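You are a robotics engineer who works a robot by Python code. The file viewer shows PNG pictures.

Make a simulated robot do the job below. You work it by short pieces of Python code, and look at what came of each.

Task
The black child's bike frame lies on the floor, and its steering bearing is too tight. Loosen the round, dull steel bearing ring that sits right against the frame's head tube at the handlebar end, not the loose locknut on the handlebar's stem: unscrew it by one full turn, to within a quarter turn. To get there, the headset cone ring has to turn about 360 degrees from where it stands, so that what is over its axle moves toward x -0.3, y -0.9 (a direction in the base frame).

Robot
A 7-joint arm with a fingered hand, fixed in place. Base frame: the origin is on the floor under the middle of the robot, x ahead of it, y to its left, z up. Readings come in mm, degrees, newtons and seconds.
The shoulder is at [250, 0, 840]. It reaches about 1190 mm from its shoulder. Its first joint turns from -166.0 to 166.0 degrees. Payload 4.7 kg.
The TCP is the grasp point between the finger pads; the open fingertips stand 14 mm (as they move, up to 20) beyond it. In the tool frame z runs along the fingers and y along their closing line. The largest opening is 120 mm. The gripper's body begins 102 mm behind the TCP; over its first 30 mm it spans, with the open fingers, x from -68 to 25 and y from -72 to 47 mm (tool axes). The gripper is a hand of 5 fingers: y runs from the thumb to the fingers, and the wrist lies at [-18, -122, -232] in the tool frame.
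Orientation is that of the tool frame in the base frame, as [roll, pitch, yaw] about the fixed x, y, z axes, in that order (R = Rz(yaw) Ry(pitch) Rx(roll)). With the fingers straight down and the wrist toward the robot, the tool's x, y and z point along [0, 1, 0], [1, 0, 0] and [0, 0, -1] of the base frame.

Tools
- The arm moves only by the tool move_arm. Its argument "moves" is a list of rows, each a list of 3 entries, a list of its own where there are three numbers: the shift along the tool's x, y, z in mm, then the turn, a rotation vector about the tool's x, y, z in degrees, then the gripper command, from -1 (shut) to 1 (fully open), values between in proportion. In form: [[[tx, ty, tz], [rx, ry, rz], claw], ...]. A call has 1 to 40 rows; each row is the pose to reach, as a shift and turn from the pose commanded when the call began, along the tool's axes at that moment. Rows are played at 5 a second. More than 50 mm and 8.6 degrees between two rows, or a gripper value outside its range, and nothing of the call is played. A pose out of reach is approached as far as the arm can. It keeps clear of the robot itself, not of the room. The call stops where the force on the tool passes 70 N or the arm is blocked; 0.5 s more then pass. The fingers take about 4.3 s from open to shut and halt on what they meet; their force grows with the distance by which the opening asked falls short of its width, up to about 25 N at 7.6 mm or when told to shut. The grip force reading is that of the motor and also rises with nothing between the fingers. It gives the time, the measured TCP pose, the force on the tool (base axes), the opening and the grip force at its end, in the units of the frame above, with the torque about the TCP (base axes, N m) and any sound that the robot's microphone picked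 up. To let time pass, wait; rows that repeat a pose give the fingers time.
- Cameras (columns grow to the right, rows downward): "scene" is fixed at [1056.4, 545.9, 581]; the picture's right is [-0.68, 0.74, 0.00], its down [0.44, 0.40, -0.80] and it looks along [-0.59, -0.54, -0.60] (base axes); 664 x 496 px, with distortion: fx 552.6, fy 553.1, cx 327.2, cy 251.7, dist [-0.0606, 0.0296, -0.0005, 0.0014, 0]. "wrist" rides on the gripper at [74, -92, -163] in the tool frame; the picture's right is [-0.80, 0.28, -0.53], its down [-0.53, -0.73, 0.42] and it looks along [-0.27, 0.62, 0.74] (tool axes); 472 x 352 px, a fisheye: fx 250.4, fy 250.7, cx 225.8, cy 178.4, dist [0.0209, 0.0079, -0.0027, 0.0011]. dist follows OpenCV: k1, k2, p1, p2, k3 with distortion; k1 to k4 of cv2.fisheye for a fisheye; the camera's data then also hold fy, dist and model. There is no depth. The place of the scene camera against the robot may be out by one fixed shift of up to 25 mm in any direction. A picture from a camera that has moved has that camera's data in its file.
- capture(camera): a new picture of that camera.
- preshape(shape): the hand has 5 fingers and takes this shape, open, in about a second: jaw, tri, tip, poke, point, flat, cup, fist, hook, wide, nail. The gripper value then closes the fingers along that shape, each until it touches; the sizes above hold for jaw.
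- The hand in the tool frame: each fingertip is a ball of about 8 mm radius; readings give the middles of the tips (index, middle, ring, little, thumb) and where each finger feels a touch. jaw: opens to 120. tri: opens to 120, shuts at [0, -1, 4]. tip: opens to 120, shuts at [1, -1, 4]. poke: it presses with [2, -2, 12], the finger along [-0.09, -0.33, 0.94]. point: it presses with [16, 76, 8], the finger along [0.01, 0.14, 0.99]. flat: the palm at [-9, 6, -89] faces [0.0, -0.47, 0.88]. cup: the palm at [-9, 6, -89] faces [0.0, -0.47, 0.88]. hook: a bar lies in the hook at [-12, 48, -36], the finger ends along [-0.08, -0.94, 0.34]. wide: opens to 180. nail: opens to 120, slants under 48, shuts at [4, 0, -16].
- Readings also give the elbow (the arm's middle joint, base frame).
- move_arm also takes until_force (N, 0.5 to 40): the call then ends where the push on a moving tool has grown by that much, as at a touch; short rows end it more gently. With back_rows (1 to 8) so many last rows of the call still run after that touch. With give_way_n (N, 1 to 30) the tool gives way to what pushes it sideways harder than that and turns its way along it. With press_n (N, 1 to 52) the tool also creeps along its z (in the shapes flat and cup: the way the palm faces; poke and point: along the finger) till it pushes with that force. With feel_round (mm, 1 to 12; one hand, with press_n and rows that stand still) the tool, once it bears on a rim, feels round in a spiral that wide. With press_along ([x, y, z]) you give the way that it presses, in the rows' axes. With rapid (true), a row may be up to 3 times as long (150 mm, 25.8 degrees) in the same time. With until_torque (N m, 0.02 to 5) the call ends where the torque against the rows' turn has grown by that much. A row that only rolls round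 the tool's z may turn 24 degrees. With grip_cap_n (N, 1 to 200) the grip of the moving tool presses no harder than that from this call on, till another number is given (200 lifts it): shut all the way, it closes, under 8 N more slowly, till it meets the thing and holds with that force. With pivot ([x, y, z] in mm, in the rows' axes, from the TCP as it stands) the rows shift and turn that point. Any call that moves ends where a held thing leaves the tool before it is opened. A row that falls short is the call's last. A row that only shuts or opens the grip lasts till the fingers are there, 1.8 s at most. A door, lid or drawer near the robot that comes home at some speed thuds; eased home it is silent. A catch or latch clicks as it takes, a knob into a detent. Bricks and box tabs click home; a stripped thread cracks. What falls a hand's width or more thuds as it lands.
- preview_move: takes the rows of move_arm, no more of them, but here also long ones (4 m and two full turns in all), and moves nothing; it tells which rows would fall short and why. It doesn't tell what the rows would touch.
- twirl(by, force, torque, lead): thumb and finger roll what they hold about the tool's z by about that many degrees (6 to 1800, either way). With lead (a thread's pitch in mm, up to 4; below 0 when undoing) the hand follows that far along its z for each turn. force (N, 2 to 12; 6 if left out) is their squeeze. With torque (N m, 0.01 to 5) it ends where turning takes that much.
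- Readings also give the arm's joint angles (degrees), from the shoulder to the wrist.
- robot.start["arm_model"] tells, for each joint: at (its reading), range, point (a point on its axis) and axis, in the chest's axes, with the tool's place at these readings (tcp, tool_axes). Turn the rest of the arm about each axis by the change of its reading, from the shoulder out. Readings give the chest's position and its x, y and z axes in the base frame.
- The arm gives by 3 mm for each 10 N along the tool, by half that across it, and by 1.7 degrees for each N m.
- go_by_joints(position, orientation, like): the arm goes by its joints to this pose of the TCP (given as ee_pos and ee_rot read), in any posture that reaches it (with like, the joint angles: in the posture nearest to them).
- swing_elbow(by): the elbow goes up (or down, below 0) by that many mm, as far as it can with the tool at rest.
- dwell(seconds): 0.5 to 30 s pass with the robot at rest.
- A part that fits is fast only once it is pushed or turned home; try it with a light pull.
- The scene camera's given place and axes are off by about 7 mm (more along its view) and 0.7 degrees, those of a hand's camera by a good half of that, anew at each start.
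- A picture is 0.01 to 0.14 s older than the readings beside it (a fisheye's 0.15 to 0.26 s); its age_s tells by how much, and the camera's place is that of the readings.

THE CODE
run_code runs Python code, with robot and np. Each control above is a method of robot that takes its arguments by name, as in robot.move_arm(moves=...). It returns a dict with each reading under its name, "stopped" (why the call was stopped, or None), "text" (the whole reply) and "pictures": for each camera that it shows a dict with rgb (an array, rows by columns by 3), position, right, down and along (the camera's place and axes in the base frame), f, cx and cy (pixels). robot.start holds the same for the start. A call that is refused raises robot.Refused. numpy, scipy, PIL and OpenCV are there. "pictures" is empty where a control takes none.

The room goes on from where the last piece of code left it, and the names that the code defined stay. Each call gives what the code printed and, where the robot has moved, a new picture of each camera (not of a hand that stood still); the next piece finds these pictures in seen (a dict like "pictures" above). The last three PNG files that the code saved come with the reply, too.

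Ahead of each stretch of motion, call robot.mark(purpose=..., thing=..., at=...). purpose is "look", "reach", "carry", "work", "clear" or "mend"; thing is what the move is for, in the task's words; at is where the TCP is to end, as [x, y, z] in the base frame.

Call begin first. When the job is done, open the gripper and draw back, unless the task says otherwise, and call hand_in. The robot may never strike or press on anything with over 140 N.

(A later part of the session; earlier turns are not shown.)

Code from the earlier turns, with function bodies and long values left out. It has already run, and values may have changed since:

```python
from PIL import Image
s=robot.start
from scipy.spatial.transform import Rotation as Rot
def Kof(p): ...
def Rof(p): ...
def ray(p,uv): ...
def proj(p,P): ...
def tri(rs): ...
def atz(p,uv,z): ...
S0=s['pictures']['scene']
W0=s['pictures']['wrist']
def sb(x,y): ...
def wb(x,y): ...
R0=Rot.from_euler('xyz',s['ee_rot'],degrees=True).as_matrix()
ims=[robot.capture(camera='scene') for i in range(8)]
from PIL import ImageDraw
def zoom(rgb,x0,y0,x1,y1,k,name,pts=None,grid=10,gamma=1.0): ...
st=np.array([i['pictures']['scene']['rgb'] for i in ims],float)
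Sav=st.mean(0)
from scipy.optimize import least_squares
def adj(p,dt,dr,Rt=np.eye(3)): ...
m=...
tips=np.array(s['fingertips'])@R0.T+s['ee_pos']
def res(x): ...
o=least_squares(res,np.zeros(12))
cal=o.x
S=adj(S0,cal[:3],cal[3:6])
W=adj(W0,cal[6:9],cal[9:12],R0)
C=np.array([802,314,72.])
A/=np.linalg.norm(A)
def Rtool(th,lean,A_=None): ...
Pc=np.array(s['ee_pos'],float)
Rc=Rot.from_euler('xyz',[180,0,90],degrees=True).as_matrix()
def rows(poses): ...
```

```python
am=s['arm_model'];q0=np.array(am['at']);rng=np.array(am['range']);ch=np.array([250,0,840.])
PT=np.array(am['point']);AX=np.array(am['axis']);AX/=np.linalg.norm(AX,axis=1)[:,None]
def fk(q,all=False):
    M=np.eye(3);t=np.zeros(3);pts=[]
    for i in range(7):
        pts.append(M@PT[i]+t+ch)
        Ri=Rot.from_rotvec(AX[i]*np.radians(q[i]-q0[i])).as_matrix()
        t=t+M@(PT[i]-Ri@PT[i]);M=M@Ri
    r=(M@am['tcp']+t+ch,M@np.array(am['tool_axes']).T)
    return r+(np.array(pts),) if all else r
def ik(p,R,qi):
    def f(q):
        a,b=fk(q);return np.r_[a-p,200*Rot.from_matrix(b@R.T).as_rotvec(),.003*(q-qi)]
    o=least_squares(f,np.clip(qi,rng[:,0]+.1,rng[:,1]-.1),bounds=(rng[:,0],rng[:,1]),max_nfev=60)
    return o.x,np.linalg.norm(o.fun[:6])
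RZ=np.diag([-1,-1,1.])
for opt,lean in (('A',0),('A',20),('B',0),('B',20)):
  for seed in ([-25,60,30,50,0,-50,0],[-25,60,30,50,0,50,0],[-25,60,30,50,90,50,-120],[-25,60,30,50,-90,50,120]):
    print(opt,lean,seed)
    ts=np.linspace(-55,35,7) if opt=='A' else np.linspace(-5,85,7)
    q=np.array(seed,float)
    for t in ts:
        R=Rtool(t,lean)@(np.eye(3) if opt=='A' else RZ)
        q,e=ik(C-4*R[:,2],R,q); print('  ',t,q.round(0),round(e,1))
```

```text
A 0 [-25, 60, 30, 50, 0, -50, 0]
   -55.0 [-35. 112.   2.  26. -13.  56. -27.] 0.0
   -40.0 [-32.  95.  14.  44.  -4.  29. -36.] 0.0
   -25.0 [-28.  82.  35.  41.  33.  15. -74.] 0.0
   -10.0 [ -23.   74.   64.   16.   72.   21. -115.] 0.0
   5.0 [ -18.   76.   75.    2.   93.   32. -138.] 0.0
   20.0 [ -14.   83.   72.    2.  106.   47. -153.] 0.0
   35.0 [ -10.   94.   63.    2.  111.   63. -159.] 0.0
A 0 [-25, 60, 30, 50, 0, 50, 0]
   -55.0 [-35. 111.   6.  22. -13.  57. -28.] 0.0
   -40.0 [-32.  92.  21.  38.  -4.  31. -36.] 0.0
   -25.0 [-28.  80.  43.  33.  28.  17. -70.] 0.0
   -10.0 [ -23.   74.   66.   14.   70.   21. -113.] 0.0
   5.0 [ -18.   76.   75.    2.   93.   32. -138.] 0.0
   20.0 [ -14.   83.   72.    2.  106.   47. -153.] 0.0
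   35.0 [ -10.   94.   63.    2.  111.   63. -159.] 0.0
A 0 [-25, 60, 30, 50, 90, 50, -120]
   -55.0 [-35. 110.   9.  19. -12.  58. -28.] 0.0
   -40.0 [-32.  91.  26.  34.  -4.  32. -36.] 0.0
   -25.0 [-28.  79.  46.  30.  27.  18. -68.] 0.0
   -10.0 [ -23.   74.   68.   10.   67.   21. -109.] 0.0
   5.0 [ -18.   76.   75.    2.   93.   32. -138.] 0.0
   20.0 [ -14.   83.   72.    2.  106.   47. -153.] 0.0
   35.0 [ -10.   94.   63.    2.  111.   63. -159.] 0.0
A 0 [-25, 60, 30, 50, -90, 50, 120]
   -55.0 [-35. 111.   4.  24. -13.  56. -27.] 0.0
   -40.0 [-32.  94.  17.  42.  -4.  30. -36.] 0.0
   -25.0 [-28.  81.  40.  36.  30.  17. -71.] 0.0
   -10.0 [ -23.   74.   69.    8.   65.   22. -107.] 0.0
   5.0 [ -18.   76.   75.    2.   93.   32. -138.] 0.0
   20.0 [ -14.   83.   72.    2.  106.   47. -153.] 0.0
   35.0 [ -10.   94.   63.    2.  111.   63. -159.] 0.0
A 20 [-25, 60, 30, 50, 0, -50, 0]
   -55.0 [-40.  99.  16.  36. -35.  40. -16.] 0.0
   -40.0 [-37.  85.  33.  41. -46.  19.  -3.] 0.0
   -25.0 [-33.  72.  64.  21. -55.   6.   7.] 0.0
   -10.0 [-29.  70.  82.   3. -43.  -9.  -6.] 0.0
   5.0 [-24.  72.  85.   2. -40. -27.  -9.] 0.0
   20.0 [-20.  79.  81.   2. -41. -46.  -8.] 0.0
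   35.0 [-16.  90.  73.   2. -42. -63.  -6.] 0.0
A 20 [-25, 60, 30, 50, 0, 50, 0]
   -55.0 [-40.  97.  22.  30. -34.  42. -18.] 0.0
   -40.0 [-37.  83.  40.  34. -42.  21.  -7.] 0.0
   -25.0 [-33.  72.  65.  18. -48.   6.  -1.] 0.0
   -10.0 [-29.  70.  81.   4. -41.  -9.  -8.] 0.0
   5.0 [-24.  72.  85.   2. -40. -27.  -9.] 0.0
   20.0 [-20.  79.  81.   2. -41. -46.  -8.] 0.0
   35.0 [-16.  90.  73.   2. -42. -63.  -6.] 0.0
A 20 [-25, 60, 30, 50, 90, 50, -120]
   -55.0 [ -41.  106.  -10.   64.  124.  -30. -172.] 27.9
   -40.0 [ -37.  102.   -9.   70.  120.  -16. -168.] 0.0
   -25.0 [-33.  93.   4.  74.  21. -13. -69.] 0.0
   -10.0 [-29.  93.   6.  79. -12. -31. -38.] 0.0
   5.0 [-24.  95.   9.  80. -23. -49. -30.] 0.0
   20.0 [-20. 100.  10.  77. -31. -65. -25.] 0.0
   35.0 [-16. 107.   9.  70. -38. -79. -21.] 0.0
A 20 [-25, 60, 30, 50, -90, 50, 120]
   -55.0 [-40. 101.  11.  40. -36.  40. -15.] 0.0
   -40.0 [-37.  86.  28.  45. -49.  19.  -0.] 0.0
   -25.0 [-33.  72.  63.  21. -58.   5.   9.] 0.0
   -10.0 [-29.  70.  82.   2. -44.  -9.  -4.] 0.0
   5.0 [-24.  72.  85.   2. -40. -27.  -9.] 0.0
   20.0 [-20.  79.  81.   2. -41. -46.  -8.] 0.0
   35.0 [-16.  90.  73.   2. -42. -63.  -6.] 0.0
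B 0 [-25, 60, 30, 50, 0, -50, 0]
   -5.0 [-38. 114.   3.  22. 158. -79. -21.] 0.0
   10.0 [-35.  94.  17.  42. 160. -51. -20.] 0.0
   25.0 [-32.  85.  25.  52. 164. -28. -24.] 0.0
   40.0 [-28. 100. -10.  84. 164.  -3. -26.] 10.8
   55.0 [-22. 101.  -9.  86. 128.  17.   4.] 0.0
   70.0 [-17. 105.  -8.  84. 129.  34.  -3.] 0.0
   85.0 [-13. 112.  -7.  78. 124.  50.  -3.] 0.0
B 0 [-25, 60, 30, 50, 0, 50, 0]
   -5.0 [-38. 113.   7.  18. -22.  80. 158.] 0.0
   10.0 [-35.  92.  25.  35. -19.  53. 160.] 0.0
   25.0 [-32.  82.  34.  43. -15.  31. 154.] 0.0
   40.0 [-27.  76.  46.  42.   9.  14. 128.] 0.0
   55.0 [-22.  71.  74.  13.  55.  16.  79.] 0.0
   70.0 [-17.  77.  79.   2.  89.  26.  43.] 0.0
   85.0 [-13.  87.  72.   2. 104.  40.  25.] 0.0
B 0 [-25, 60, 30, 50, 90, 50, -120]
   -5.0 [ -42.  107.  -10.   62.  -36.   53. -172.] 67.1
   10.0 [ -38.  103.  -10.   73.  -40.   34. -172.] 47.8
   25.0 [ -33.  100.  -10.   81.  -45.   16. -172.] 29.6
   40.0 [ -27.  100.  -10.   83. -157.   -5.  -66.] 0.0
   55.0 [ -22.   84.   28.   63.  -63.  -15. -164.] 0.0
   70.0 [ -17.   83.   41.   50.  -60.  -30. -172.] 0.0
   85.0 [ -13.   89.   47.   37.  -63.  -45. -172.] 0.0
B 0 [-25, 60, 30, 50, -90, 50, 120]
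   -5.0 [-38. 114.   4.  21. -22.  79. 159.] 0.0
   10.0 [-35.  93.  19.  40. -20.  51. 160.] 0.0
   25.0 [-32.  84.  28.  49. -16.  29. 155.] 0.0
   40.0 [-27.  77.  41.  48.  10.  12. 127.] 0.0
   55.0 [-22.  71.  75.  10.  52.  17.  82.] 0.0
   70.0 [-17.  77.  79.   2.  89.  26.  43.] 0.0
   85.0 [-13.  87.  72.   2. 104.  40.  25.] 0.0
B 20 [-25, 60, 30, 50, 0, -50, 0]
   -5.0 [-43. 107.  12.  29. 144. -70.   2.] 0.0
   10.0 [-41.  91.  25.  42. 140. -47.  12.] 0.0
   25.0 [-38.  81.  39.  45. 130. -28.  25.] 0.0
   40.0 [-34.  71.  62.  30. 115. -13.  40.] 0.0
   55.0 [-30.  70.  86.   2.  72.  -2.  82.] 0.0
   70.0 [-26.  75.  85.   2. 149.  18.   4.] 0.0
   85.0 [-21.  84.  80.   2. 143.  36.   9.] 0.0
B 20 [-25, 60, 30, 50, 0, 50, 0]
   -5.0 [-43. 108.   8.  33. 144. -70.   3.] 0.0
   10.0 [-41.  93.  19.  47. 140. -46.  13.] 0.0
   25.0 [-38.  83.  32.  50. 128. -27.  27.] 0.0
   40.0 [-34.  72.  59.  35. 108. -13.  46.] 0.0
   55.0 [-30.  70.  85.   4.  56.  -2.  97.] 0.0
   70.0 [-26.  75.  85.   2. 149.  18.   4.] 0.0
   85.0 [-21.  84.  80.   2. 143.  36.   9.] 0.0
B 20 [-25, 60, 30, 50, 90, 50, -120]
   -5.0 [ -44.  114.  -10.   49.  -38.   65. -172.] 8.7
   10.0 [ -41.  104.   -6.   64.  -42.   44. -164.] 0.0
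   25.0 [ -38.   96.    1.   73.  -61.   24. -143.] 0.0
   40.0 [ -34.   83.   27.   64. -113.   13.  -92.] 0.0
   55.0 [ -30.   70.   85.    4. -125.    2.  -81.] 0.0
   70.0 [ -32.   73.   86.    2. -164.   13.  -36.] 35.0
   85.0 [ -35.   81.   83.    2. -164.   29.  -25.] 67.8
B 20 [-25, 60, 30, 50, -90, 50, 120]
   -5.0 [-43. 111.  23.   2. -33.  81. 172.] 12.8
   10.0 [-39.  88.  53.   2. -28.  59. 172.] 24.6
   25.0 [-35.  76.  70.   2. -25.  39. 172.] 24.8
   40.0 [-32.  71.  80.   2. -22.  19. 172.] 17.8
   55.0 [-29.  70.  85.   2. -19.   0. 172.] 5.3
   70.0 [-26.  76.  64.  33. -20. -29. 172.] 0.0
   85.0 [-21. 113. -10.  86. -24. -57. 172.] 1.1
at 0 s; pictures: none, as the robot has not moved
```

```python
for lean in (0,5,8,11,14,17,20):
    ps=[(C-Rtool(0,lean)[:,2]*140,Rtool(0,lean),0),(C-Rtool(-52,lean)[:,2]*45,Rtool(-52,lean),0)]
    ts=list(np.linspace(-52,25,6))
    ps+=[(C-4*Rtool(t,lean)[:,2],Rtool(t,lean),0) for t in ts+ts[::-1][1:]+ts[1:]+ts[::-1][1:]+ts[1:]]
    print(lean,robot.preview_move(moves=rows(ps))['text'].split('\n')[0])
for lean in (0,5):
    R=Rtool(-48,lean);p=C-R[:,2]*70+[0,0,50]
    q,e=ik(p,R,np.array([-35,95,15,35,-10,45,-30.]));print(p,q,e)
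    for u in np.linspace(0,1,9):
        a_,b_,pts=fk(q0+(q-q0)*u,True);print('  ',a_.round(),pts[5].round())
```

```text
0 would fall short: row 2, 3, 4, 12, 13, 14, 22, 23, 24 (row 2: joint 5 at its end (1 is at the shoulder); short by 49.0 mm and 23.0 degrees; another posture of the arm reaches the last pose)
5 would fall short: row 2, 3, 4, 5, 12, 13, 14, 15, 22, 23, 24, 25 (row 2: the arm can't take that pose from this posture; short by 63.0 mm and 30.0 degrees; another posture of the arm reaches the last pose)
8 would fall short: row 2, 3, 4, 5, 6, 7, 12, 13, 14, 15, 16, 17, 22, 23, 24, 25, 26, 27, 28 (row 2: the arm can't take that pose from this posture; short by 57.0 mm and 27.0 degrees; another posture of the arm reaches the last pose)
11 every row is in reach
14 every row is in reach
17 every row is in reach
20 would fall short: row 2, 3, 4, 13, 23 (row 2: joint 7 at its end (1 is at the shoulder); short by 23.0 mm and 11.0 degrees; another posture of the arm reaches the last pose)
[819.166 363.106 168.839] [-35.711  89.287  15.899  38.436  -8.781  45.76  -28.377] 3.3382294807928476e-05
   [ 592. -190.  291.] [ 470. -208.  523.]
   [ 647. -182.  244.] [ 558. -203.  490.]
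   [ 707. -158.  207.] [ 648. -174.  463.]
   [ 766. -113.  180.] [ 734. -118.  441.]
   [818. -47. 162.] [808. -37. 425.]
   [854.  38. 152.] [863.  65. 414.]
   [869. 140. 151.] [894. 184. 409.]
   [859. 251. 156.] [895. 312. 410.]
   [819. 363. 169.] [866. 443. 415.]
[813.342 364.933 168.661] [-37.39   86.446  18.582  41.106 -14.071  41.672 -25.57 ] 8.753589974283371e-05
   [ 592. -190.  291.] [ 470. -208.  523.]
   [ 646. -177.  246.] [ 556. -201.  492.]
   [ 704. -148.  210.] [ 644. -168.  466.]
   [ 761. -101.  184.] [ 726. -111.  444.]
   [810. -35. 166.] [797. -28. 428.]
   [845.  49. 156.] [849.  75. 418.]
   [860. 148. 153.] [876. 194. 412.]
   [850. 256. 158.] [874. 322. 411.]
   [813. 365. 169.] [841. 452. 416.]
at 0 s; pictures: scene, wrist
```

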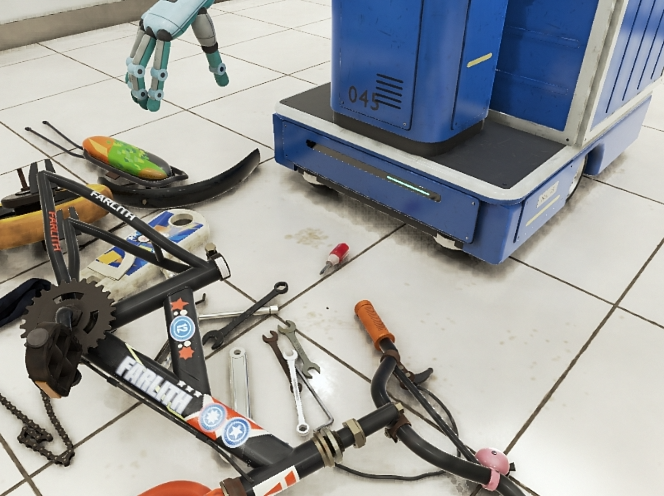

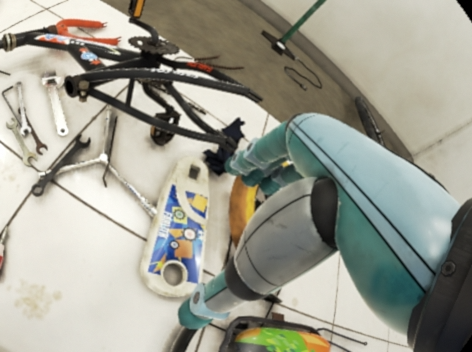

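```python
from scipy.spatial.transform import Slerp
LEAN=14
log=[]
def Rm(r): return Rot.from_euler('xyz',r['ee_rot'],degrees=True).as_matrix()
def go(poses,show=True,**kw):
    global Pc,Rc
    r=robot.move_arm(moves=rows(poses),**kw); log.append(r)
    if r['stopped'] is None: Pc,Rc=np.array(poses[-1][0]),poses[-1][1]
    else: Pc,Rc=np.array(r['ee_pos'],float),Rm(r)
    if show: print(r['text'])
    return r
def G(w): return w/60-1
R1=Rtool(0,LEAN);P1=C-R1[:,2]*95
sl=Slerp([0,1],Rot.from_matrix([Rc,R1]))
ctrl=np.array([710,190,300.])
N=22;ps=[]
for i in range(1,N+1):
    u=.5-.5*np.cos(np.pi*i/N)
    ps.append(((1-u)**2*Pc+2*u*(1-u)*ctrl+u*u*P1,sl(u).as_matrix(),G(120-54*min(1,i/16))))
print(np.array([p[0] for p in ps]).round(), np.linalg.norm(np.diff([p[0] for p in ps],axis=0),axis=1).max())
pv=robot.preview_move(moves=rows(ps))['text'];print(pv)
if 'every row' in pv:
    robot.mark(purpose='reach',thing='bearing ring',at=P1.tolist())
    r=robot.preshape(shape='tip');print(r['text'])
    r1=go(ps)
    print(P1, Rot.from_matrix(R1).as_euler('xyz',degrees=True))
```

```text
[[ 593. -187.  290.]
 [ 597. -175.  291.]
 [ 603. -157.  291.]
 [ 611. -132.  291.]
 [ 620. -101.  290.]
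 [ 631.  -67.  289.]
 [ 644.  -29.  287.]
 [ 657.   11.  284.]
 [ 671.   51.  278.]
 [ 685.   90.  272.]
 [ 698.  128.  264.]
 [ 711.  163.  254.]
 [ 724.  195.  243.]
 [ 735.  223.  231.]
 [ 746.  248.  219.]
 [ 755.  269.  207.]
 [ 762.  286.  195.]
 [ 769.  299.  185.]
 [ 774.  309.  176.]
 [ 777.  316.  170.]
 [ 780.  320.  166.]
 [ 780.  322.  164.]] 42.59155254888822
every row is in reach
fingertips at the last pose, as now bent (base frame): [[797.0, 388.0, 159.0], [816.0, 382.0, 163.0], [833.0, 377.0, 173.0], [844.0, 371.0, 198.0], [758.0, 257.0, 162.0]]
clock: 0.9
ee_pos: [592.1, -190.4, 290.4]
ee_rot: [179.9, 0.0, 90.0]
ft_force: [-0.1, -0.3, 0.8]
wrist_torque: [-0.02, 0.01, 0.04]
width: 116.2
gripper_force: 0.0
shape: tip
fingertips: [[0.1, 64.3, 5.3], [-10.6, -4.1, -50.5], [-30.0, -7.3, -63.5], [-43.3, -10.8, -66.9], [0.4, -68.3, 2.1]]
joint angles: [43.4, 45.9, 49.9, 104.7, -30.9, -53.5, -17.4]
elbow: [550.5, -284.6, 943.2]
chest position: [251.2, 0.3, 839.3]
chest axes: [[1.0, 0.0, -0.0001], [0.0, 1.0, 0.0001], [0.0001, -0.0001, 1.0]]
clock: 5.8
ee_pos: [780.6, 322.5, 164.4]
ee_rot: [180.0, 13.9, 160.8]
ft_force: [-0.8, 0.3, -0.3]
wrist_torque: [0.03, 0.04, 0.02]
width: 63.8
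gripper_force: 0.0
shape: tip
fingertips: [[0.1, 41.2, 4.4], [-11.1, -3.4, -56.4], [-28.7, -8.4, -65.8], [-42.7, -9.7, -74.4], [0.0, -41.4, 3.5]]
joint angles: [-25.8, 67.7, 37.9, 72.8, -28.2, -37.7, -21.2]
elbow: [653.0, 194.2, 825.2]
joints allow a turn about the tool's z of: [200.0, -100.0]
chest position: [251.2, 0.5, 839.3]
chest axes: [[1.0, 0.0, -0.0001], [0.0, 1.0, -0.0001], [0.0001, 0.0001, 1.0]]
[780.305 321.584 164.178] [180.     14.    160.732]
at 6 s; pictures: scene, wrist
```

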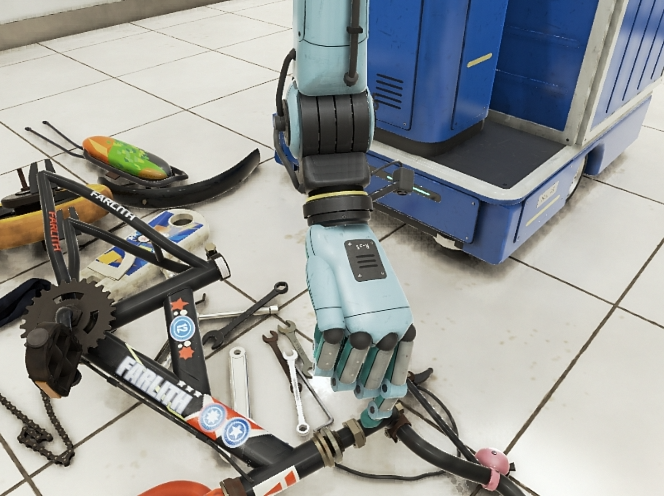

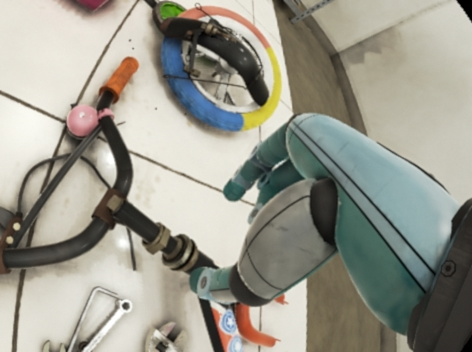

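```python
def avg(cam,n=6):
    c=[robot.capture(camera=cam)['pictures'][cam] for i in range(n)]
    p=dict(c[-1]);p['rgb']=np.mean([i['rgb'] for i in c],0);return p
W1=avg('wrist');S1=avg('scene')
def circ(c,a,r,n=36):
    u=np.cross(a,[0,0,1.]);u/=np.linalg.norm(u);v=np.cross(u,a)
    t=np.linspace(0,2*np.pi,n,endpoint=False)[:,None];return c+r*(np.sin(t)*u+np.cos(t)*v)
W1c=adj(W1,cal[6:9],cal[9:12],Rm(r1))
tips1=np.array(r1['fingertips'])@Rm(r1).T+r1['ee_pos']
zoom(W1['rgb'],135,210,225,300,12,'a.png',pts=proj(W1c,np.r_[circ(C,A,22),tips1]),gamma=.7)
zoom(W1['rgb'],0,90,260,352,5,'b.png',pts=proj(W1c,tips1))
zoom(S1['rgb'],300,340,430,475,8,'c.png',pts=proj(S,np.r_[circ(C,A,22),tips1]))
```

```text
at 6 s; pictures: a.png, b.png, c.png
```

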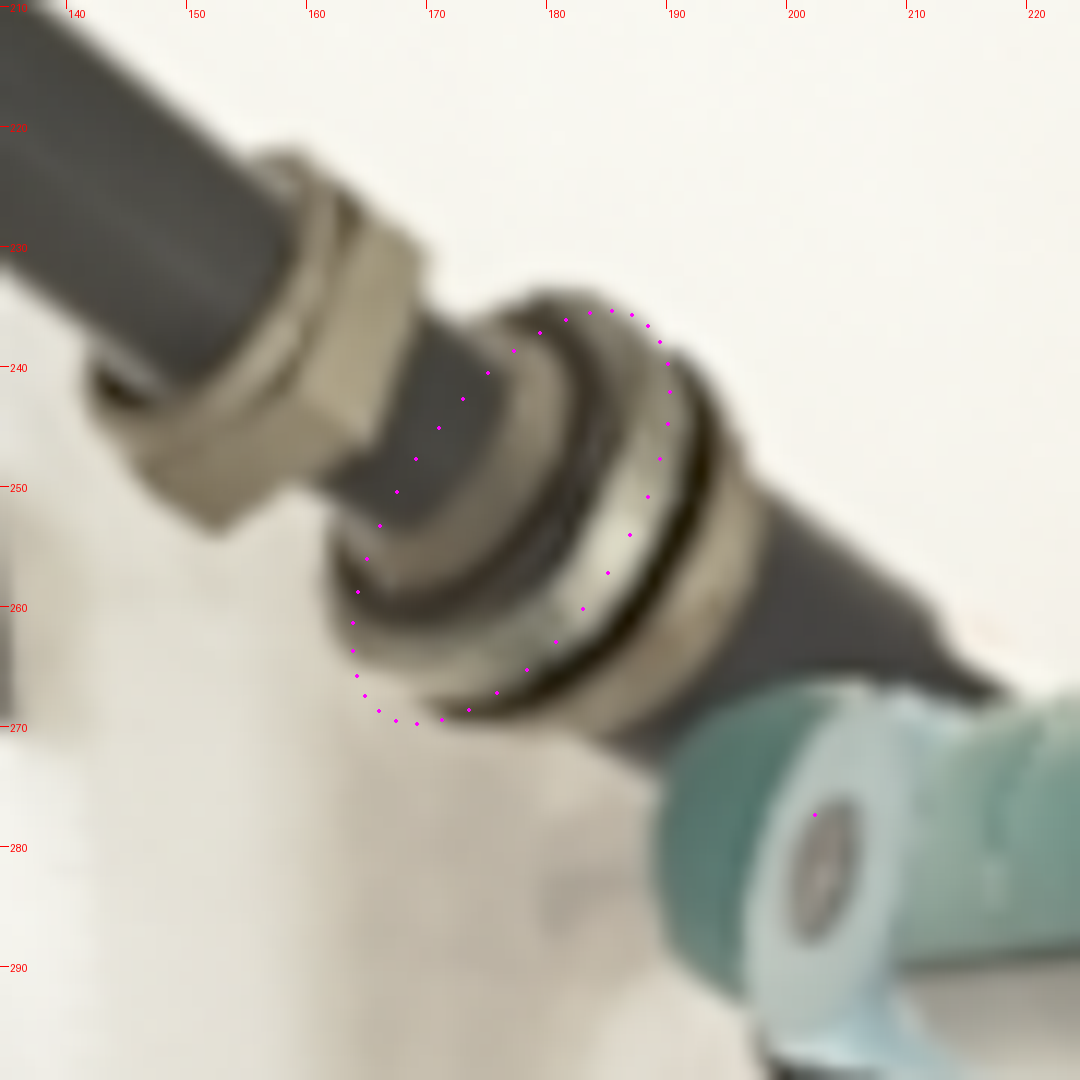

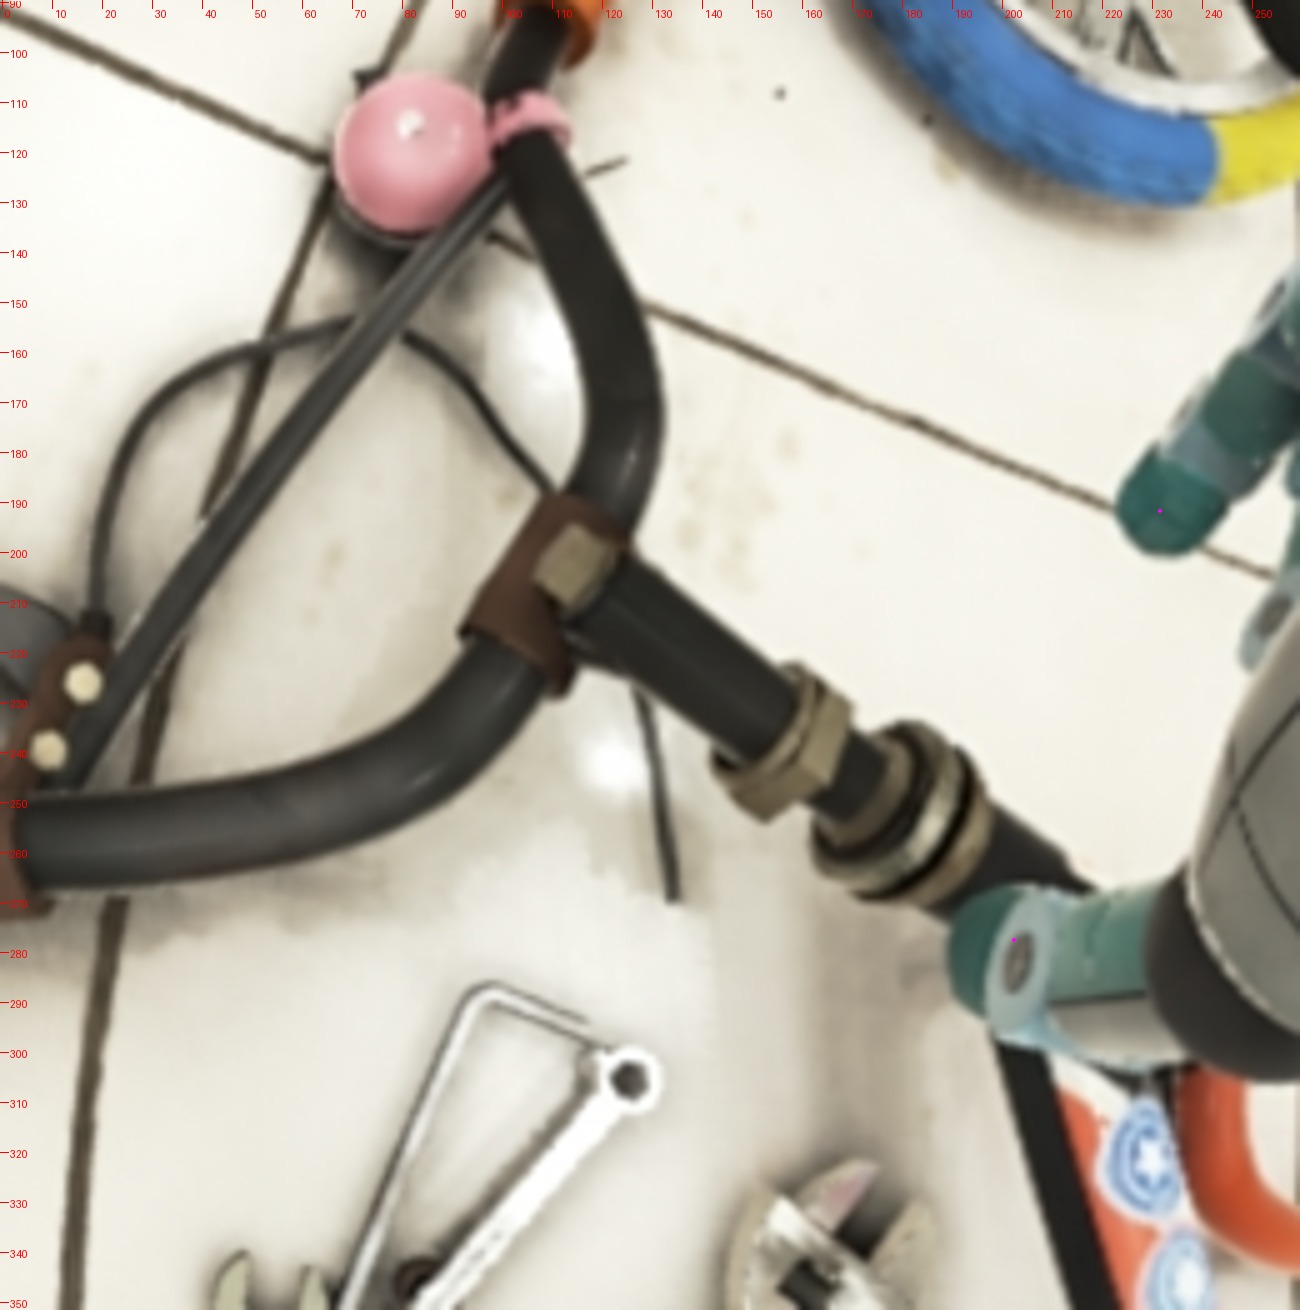

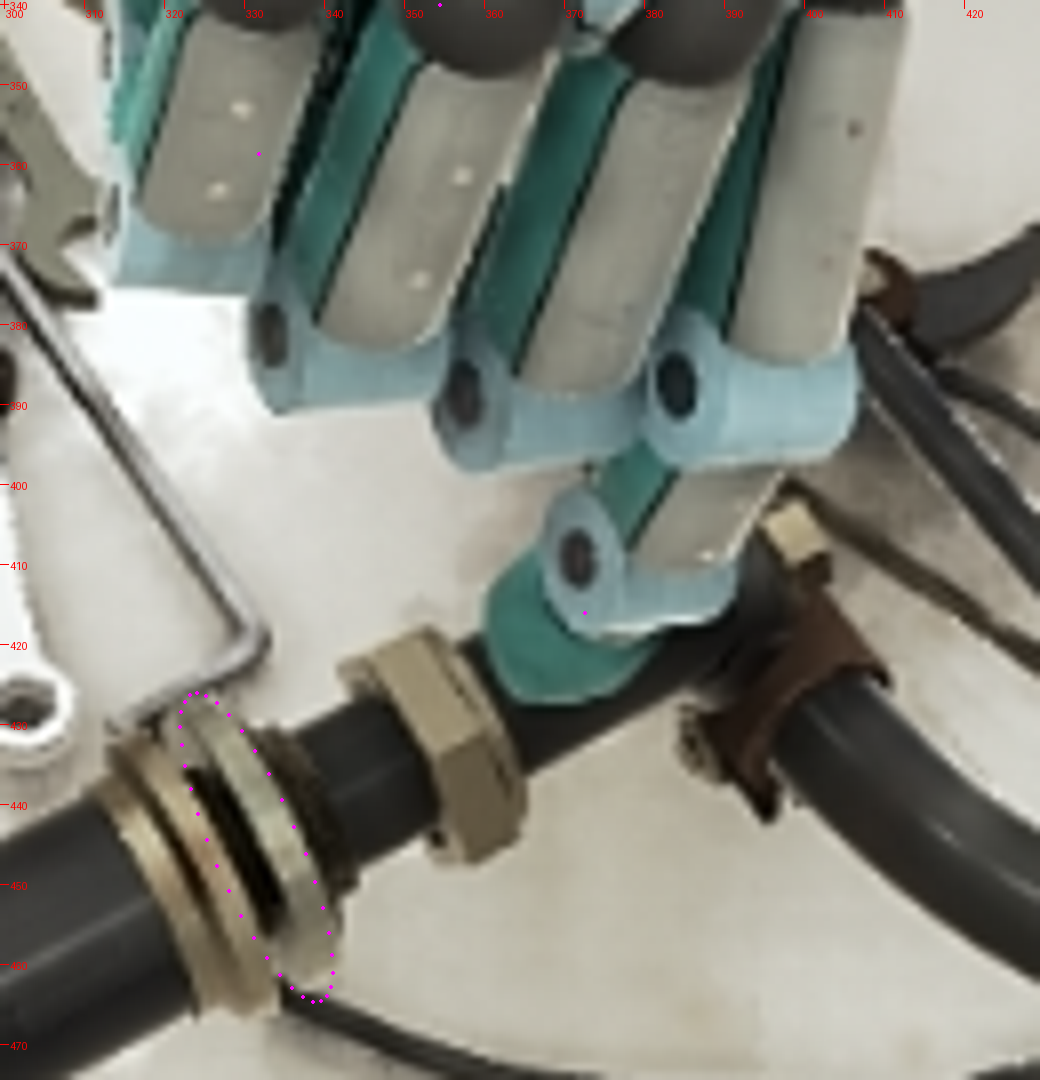

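```python
from scipy.ndimage import map_coordinates
views={'S':(S0,None),'W0':(W0,R0),'W1':(W1,Rm(r1))}
def cams(x):
    return {k:(adj(p,x[:3],x[3:6]) if Rt is None else adj(p,x[6:9],x[9:12],Rt)) for k,(p,Rt) in views.items()}
feat=[({'S':a,'W0':b},z) for a,b,z in m]
feat[3][0]['W1']=(95.5,287.5);feat[11][0]['W1']=(125.5,305.3)
feat+=[({'S':(346,421.5),'W1':(165.5,246.5)},None),({'S':(352,418.5),'W1':(159.5,242.5)},None),({'S':(354.3,434),'W1':(170,231)},None),({'S':(360.5,430.8),'W1':(164.7,227.5)},None),({'S':(494.3,452.5),'W1':(81.7,114.3)},None)]
known=[('S',tips[0],(153,105),1.5),('S',tips[4],(222,80),1.5),('S',tips1[0],(370.7,417),1.2),('W1',tips1[0],(232.7,190.5),1),('W1',tips1[4],(201.7,279.3),1.2)]
def res(x):
    c=cams(x);r=[]
    for f,z in feat:
        X,_=tri([ray(c[k],f[k]) for k in f])
        for k in f:r+=list((proj(c[k],X)[0]-f[k])/.7)
        if z is not None:r.append((X[2]-z)/2.5)
    for k,X,uv,sg in known:r+=list((proj(c[k],X)[0]-uv)/sg)
    return np.r_[r,x[:3]/14,x[3:6]/.5,x[6:9]/3,x[9:12]/.3]
o=least_squares(res,cal,loss='soft_l1');cal=o.x;print(cal,o.fun.round(1))
cs=cams(cal)
def edges(cam,rgb,ss,r):
    g=np.asarray(rgb,float).mean(2);out=[]
    for s_ in ss:
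        c=C+A*s_;n=np.cross(A,c-cam['position']);n/=np.linalg.norm(n)
        for sg in(1,-1):
            t=np.linspace(r-5,r+5,61);uv=proj(cam,c+sg*t[:,None]*n)
            v=map_coordinates(g,[uv[:,1],uv[:,0]],order=3,mode='nearest');d=np.gradient(v);i=d.argmax()
            if 5<i<55 and v[-1]-v[0]>70: out.append(uv[i])
    return out
E=[('S',uv,0) for uv in edges(cs['S'],Sav,[-18,-20,-48,-52,-56,-60,-64],11)]+[('W1',uv,0) for uv in edges(cs['W1'],W1['rgb'],[-52,-56,-60,-64,-68,-72],11)]
E+=[('S',uv,1) for uv in edges(cs['S'],Sav,[22,26,30,34,38,42,46],16.5)]+[('W1',uv,1) for uv in edges(cs['W1'],W1['rgb'],[28,32,36,40],16.5)]+[('W0',uv,1) for uv in edges(cs['W0'],W0['rgb'],[24,28,32,36,50,60,70,80],16.5)]
def axis(x):
    Nn=np.cross([0,0,1.],A);Nn/=np.linalg.norm(Nn);a=A+x[2]*Nn+x[3]*np.array([0,0,1.]);return C+x[0]*Nn+[0,0,x[1]],a/np.linalg.norm(a)
def ra(x):
    c,a=axis(x);r=[]
    for k,uv,j in E:
        o_,d=ray(cs[k],uv);n=np.cross(a,d);n/=np.linalg.norm(n);r.append(abs((o_-c)@n)-x[4+j])
    return r
oa=least_squares(ra,[0,0,0,0,11,16.5],loss='soft_l1',f_scale=.5);print(oa.x,axis(oa.x),oa.fun.round(1))
print('lower cup',tri([ray(cs['S'],(233,491)),ray(cs['W0'],wb(420,240))]),'bolt',tri([ray(cs['S'],(399,408)),ray(cs['W1'],(114,202.5))]))
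c_,a_=axis(oa.x)
zoom(W1['rgb'],150,222,210,282,16,'a.png',pts=proj(cs['W1'],circ(c_,a_,21)),gamma=.7)
zoom(Sav,300,415,360,475,16,'b.png',pts=proj(cs['S'],circ(c_,a_,21)))
zoom(W0['rgb'],0,25,40,60,24,'c.png',pts=proj(cs['W0'],circ(c_,a_,21)))
```

```text
[11.763  6.409 25.9    0.454  0.099  0.239 -3.207  0.789 -1.535  0.078 -0.016  0.007] [ 0.3  0.   0.3 -0.  -0.4  0.   0.   0.1  0.  -0.5  0.1 -0.4  0.1  0.3  0.5  0.5 -0.1 -0.1 -0.1  0.9 -0.4 -0.8  0.1 -0.6  0.2 -0.5  0.7 -0.   0.6 -0.1  0.2
 -0.1  0.  -0.1  0.1 -0.2  0.  -0.1  0.1  0.2  0.1  0.2 -0.   0.4  0.1  0.4 -0.1 -0.4  0.1 -0.4  0.1  2.2  1.   0.1  0.4 -0.   0.1  0.3 -0.5 -0.1 -0.2 -0.5
 -0.4 -0.  -0.1 -0.4  0.2  0.1  0.1  0.2 -0.2  0.  -0.1 -0.2  0.1 -0.   0.1  0.2 -0.2 -1.  -0.5 -0.4 -0.  -0.1 -0.6  1.3  0.9 -1.6  0.8  0.5  1.8  0.9  0.2
  0.5 -1.1  0.3 -0.5  0.3 -0.1  0. ]
[ 0.42   0.741  0.015 -0.101 10.455 15.63 ] (array([802.138, 314.396,  72.741]), array([ 0.944, -0.314, -0.101])) [-0.  -0.3 -0.1 -0.3 -0.2 -0.1 -0.3  0.  -0.2 -0.  -0.1  0.2 -1.  -0.1 -0.9  0.2  3.7  0.   1.2  0.1  0.3  0.3  1.4  0.3  0.2  0.2  0.2  0.3  0.2  0.3  0.
  0.3  0.4  0.1  5.5 -0.2 -0.7 -0.2 -0.4 -0.1  0.1 -0.7 -0.1 -1.  -0.5 -0.7 -0.  -0.2 -0.1  1.5]
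lower cup (array([909.397, 277.8  ,  70.815]), [np.float64(0.16289706033625073), np.float64(0.16289706033628268)]) bolt (array([716.395, 344.023,  83.149]), [np.float64(0.2977556362922747), np.float64(0.2977556362923725)])
at 6 s; pictures: a.png, b.png, c.png
```

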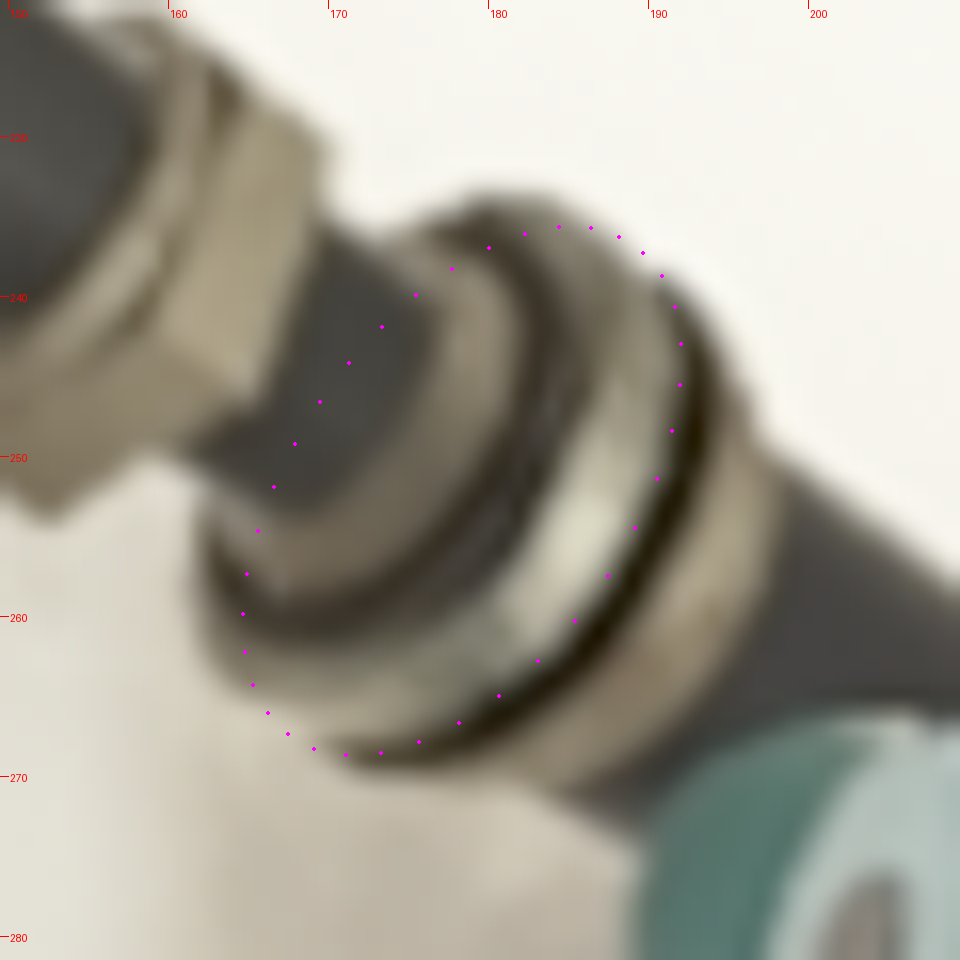

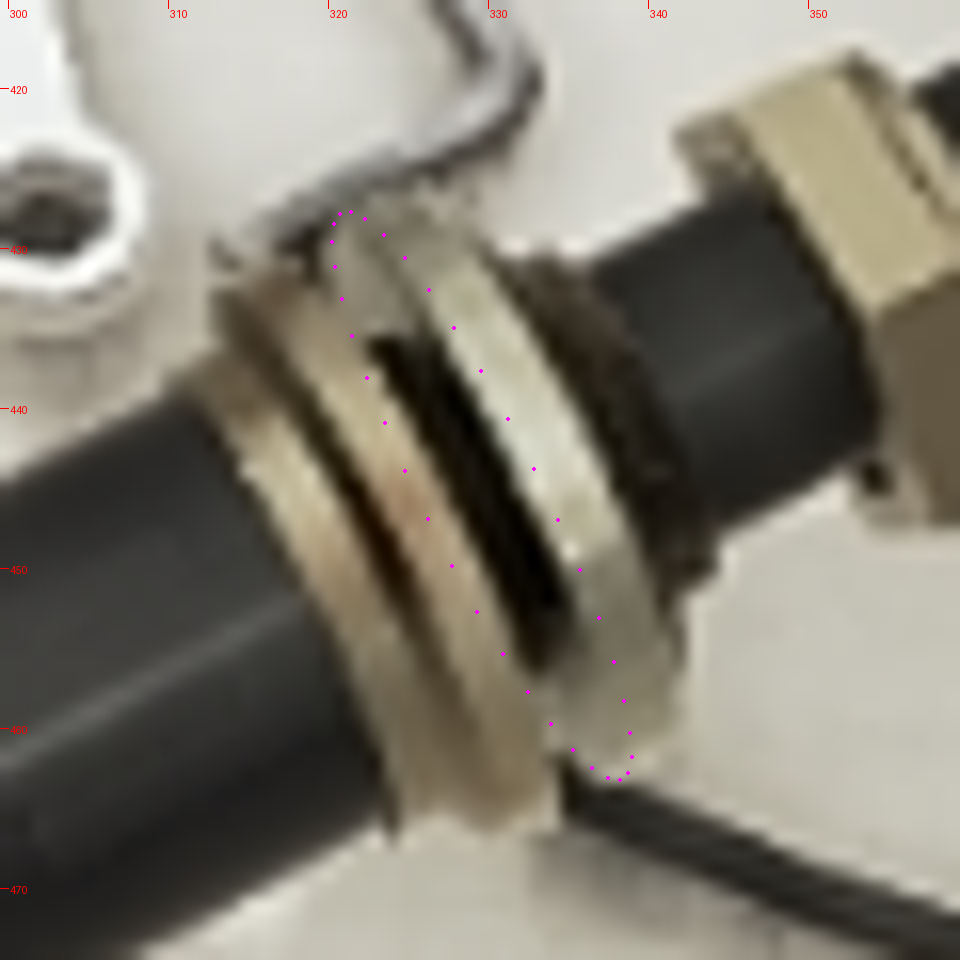

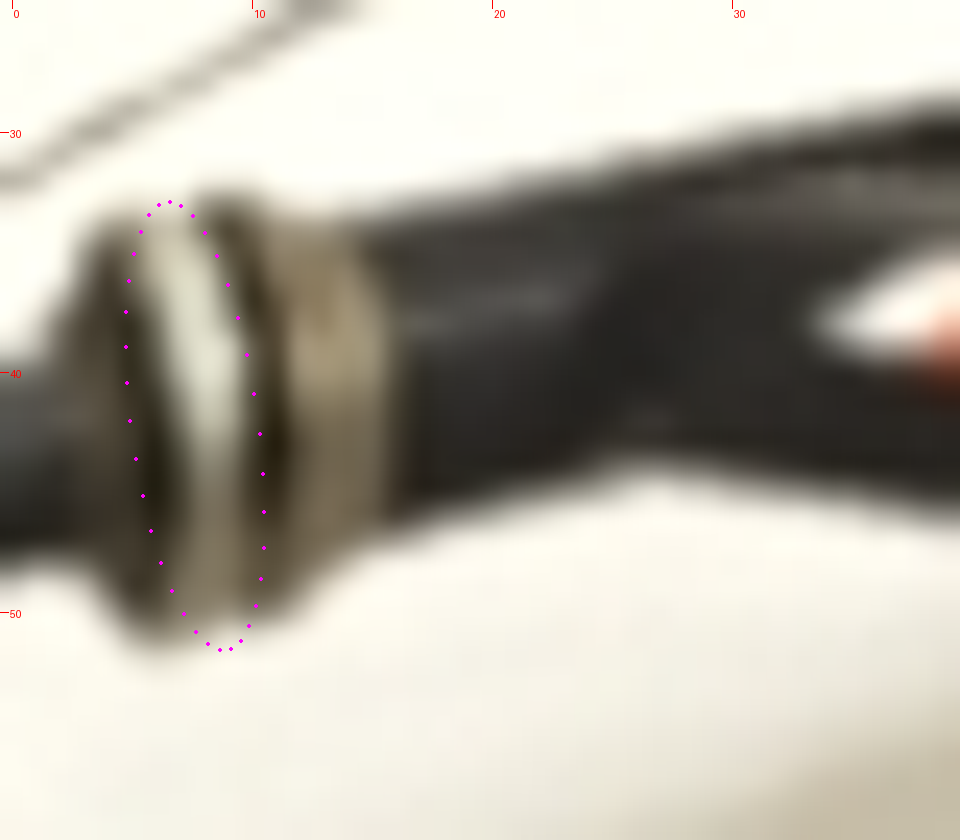

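```python
A=np.array([0.943,-0.317,-0.105]);A/=np.linalg.norm(A)
C=np.array([799.9,315.2,73.0])
def pose(t,lean=None,back=0):
    R=Rtool(t,LEAN if lean is None else lean);return C-R@np.array([0,0,4.+back]),R
for lean in (12,14,16,18,20,22,24,26):
  for t0 in (-54,-60):
    ts=list(np.linspace(t0,t0+92,8))
    ps=[pose(-25,lean,80)+(0,),pose(t0,lean,45)+(0,)]+[pose(t,lean)+(0,) for t in ts+ts[::-1][1:]+ts[1:]+ts[::-1][1:]+ts[1:]]
    print(lean,t0,robot.preview_move(moves=rows(ps))['text'].split('\n')[0])
q=np.array(r1['joint angles'])
seat=np.array([[738,64,145],[738,36,171],[790,55,140],[850,45,135]])
for t in (0,15,25,30,35,40):
    p,R=pose(t,20);q,e=ik(p,R,q);_,_,pts=fk(q,True)
    seg=np.array([pts[5]+(p-pts[5])*u for u in np.linspace(0,.7,15)])
    print(t,q.round(),pts[5].round(),'cam',(p+R@[74,-92,-163]).round(),np.linalg.norm(seg[:,None]-seat,axis=2).min(0).round())
```

```text
12 -54 would fall short: row 1, 2, 3, 4, 5, 16, 17, 18, 19, 30, 31, 32, 33 (row 1: the arm can't take that pose from this posture; short by 3.0 mm and 2.0 degrees; another posture of the arm reaches the last pose)
12 -60 would fall short: row 1, 2, 3, 4, 5, 15, 16, 17, 18, 19, 29, 30, 31, 32, 33 (row 1: the arm can't take that pose from this posture; short by 3.0 mm and 2.0 degrees; another posture of the arm reaches the last pose)
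14 -54 would fall short: row 2, 3, 4, 5, 16, 17, 18, 19, 30, 31, 32, 33 (row 2: the arm can't take that pose from this posture; short by 47.0 mm and 30.0 degrees; another posture of the arm reaches the last pose)
14 -60 would fall short: row 2, 3, 4, 5, 15, 16, 17, 18, 19, 29, 30, 31, 32, 33 (row 2: the arm can't take that pose from this posture; short by 51.0 mm and 35.0 degrees; another posture of the arm reaches the last pose)
16 -54 would fall short: row 2, 3, 4, 5, 6, 16, 17, 18, 19, 30, 31, 32, 33 (row 2: the arm can't take that pose from this posture; short by 45.0 mm and 28.0 degrees; another posture of the arm reaches the last pose)
16 -60 would fall short: row 2, 3, 4, 5, 15, 16, 17, 18, 19, 29, 30, 31, 32, 33 (row 2: the arm can't take that pose from this posture; short by 50.0 mm and 34.0 degrees; another posture of the arm reaches the last pose)
18 -54 every row is in reach
18 -60 every row is in reach
20 -54 every row is in reach
20 -60 every row is in reach
22 -54 every row is in reach
22 -60 every row is in reach
24 -54 every row is in reach
24 -60 every row is in reach
26 -54 every row is in reach
26 -60 every row is in reach
0 [-24.  82.  33.  61. -32. -36. -19.] [723. 212. 307.] cam [664. 264. 217.] [202. 216. 215. 243.]
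15 [-20.  86.  35.  59. -37. -53. -16.] [702. 161. 267.] cam [652. 235. 189.] [154. 162. 177. 215.]
25 [-17.  90.  35.  56. -40. -63. -14.] [689. 134. 234.] cam [644. 221. 166.] [120. 126. 153. 198.]
30 [-16.  92.  35.  53. -41. -68. -13.] [683. 122. 215.] cam [641. 215. 154.] [105. 112. 142. 192.]
35 [-15.  95.  34.  51. -42. -73. -11.] [677. 112. 196.] cam [638. 211. 141.] [ 92. 101. 134. 187.]
40 [-14.  99.  33.  48. -43. -78. -10.] [672. 104. 175.] cam [635. 207. 128.] [ 82.  95. 129. 184.]
at 6 s; pictures: scene, wrist
```

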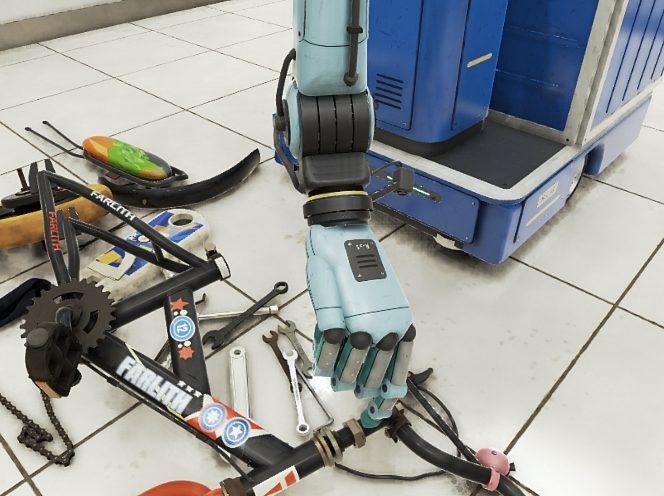

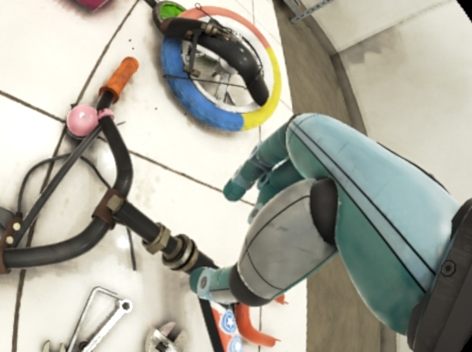

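```python
LEAN=22
sm=lambda u:.5-.5*np.cos(np.pi*np.clip(u,0,1))
p0,Rr=pose(0,back=91);dp=Pc-p0;dR=Rot.from_matrix(Rc@Rr.T).as_rotvec()
N=22;ps=[]
for i in range(1,N+1):
    u=i/N;k=1-sm(u/.3)
    p,R=pose(-60*sm(u/.7),back=91*(1-sm(u**1.25)))
    ps.append((p+k*dp,Rot.from_rotvec(k*dR).as_matrix()@R,G(66)))
pv=robot.preview_move(moves=rows(ps))['text'];print(pv)
if 'every row' in pv:
    robot.mark(purpose='reach',thing='bearing ring',at=ps[-1][0].tolist())
    r2=go(ps[:15])
    print(Pc,Rot.from_matrix(Rc).as_euler('xyz',degrees=True))
    W2=avg('wrist');S2=avg('scene');S=cs['S']
    def wc(p,r): return adj(p,cal[6:9],cal[9:12],Rm(r))
    def tipsof(r): return np.array(r['fingertips'])@Rm(r).T+r['ee_pos']
    zoom(W2['rgb'],165,170,265,300,8,'a.png',pts=proj(wc(W2,r2),np.r_[circ(C+2.4*A,A,21),tipsof(r2)]))
    zoom(S2['rgb'],280,376,440,496,8,'b.png',pts=proj(S,np.r_[circ(C+2.4*A,A,21),tipsof(r2)]))
```

```text
every row is in reach
fingertips at the last pose, as now bent (base frame): [[803.0, 336.0, 38.0], [807.0, 366.0, 108.0], [825.0, 373.0, 118.0], [838.0, 379.0, 125.0], [797.0, 295.0, 110.0]]
clock: 10.2
ee_pos: [798.6, 343.6, 87.7]
ee_rot: [-120.3, 5.0, -179.4]
ft_force: [0.2, 0.6, 0.9]
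wrist_torque: [0.01, 0.01, 0.0]
width: 63.9
gripper_force: 0.1
shape: tip
fingertips: [[0.1, 41.2, 4.4], [-11.1, -3.4, -56.4], [-28.7, -8.4, -65.8], [-42.7, -9.7, -74.4], [0.0, -41.4, 3.5]]
joint angles: [-41.5, 103.3, 16.8, 21.5, -25.5, 53.1, -30.0]
elbow: [570.5, 281.7, 624.9]
joints allow a turn about the tool's z of: [80.0, -10.0]
chest position: [251.2, 0.5, 839.3]
chest axes: [[1.0, 0.0, -0.0001], [0.0, 1.0, -0.0002], [0.0001, 0.0002, 1.0]]
[798.218 343.53   89.461] [-120.249    5.136 -179.591]
at 10 s; pictures: scene, wrist, a.png, b.png
```

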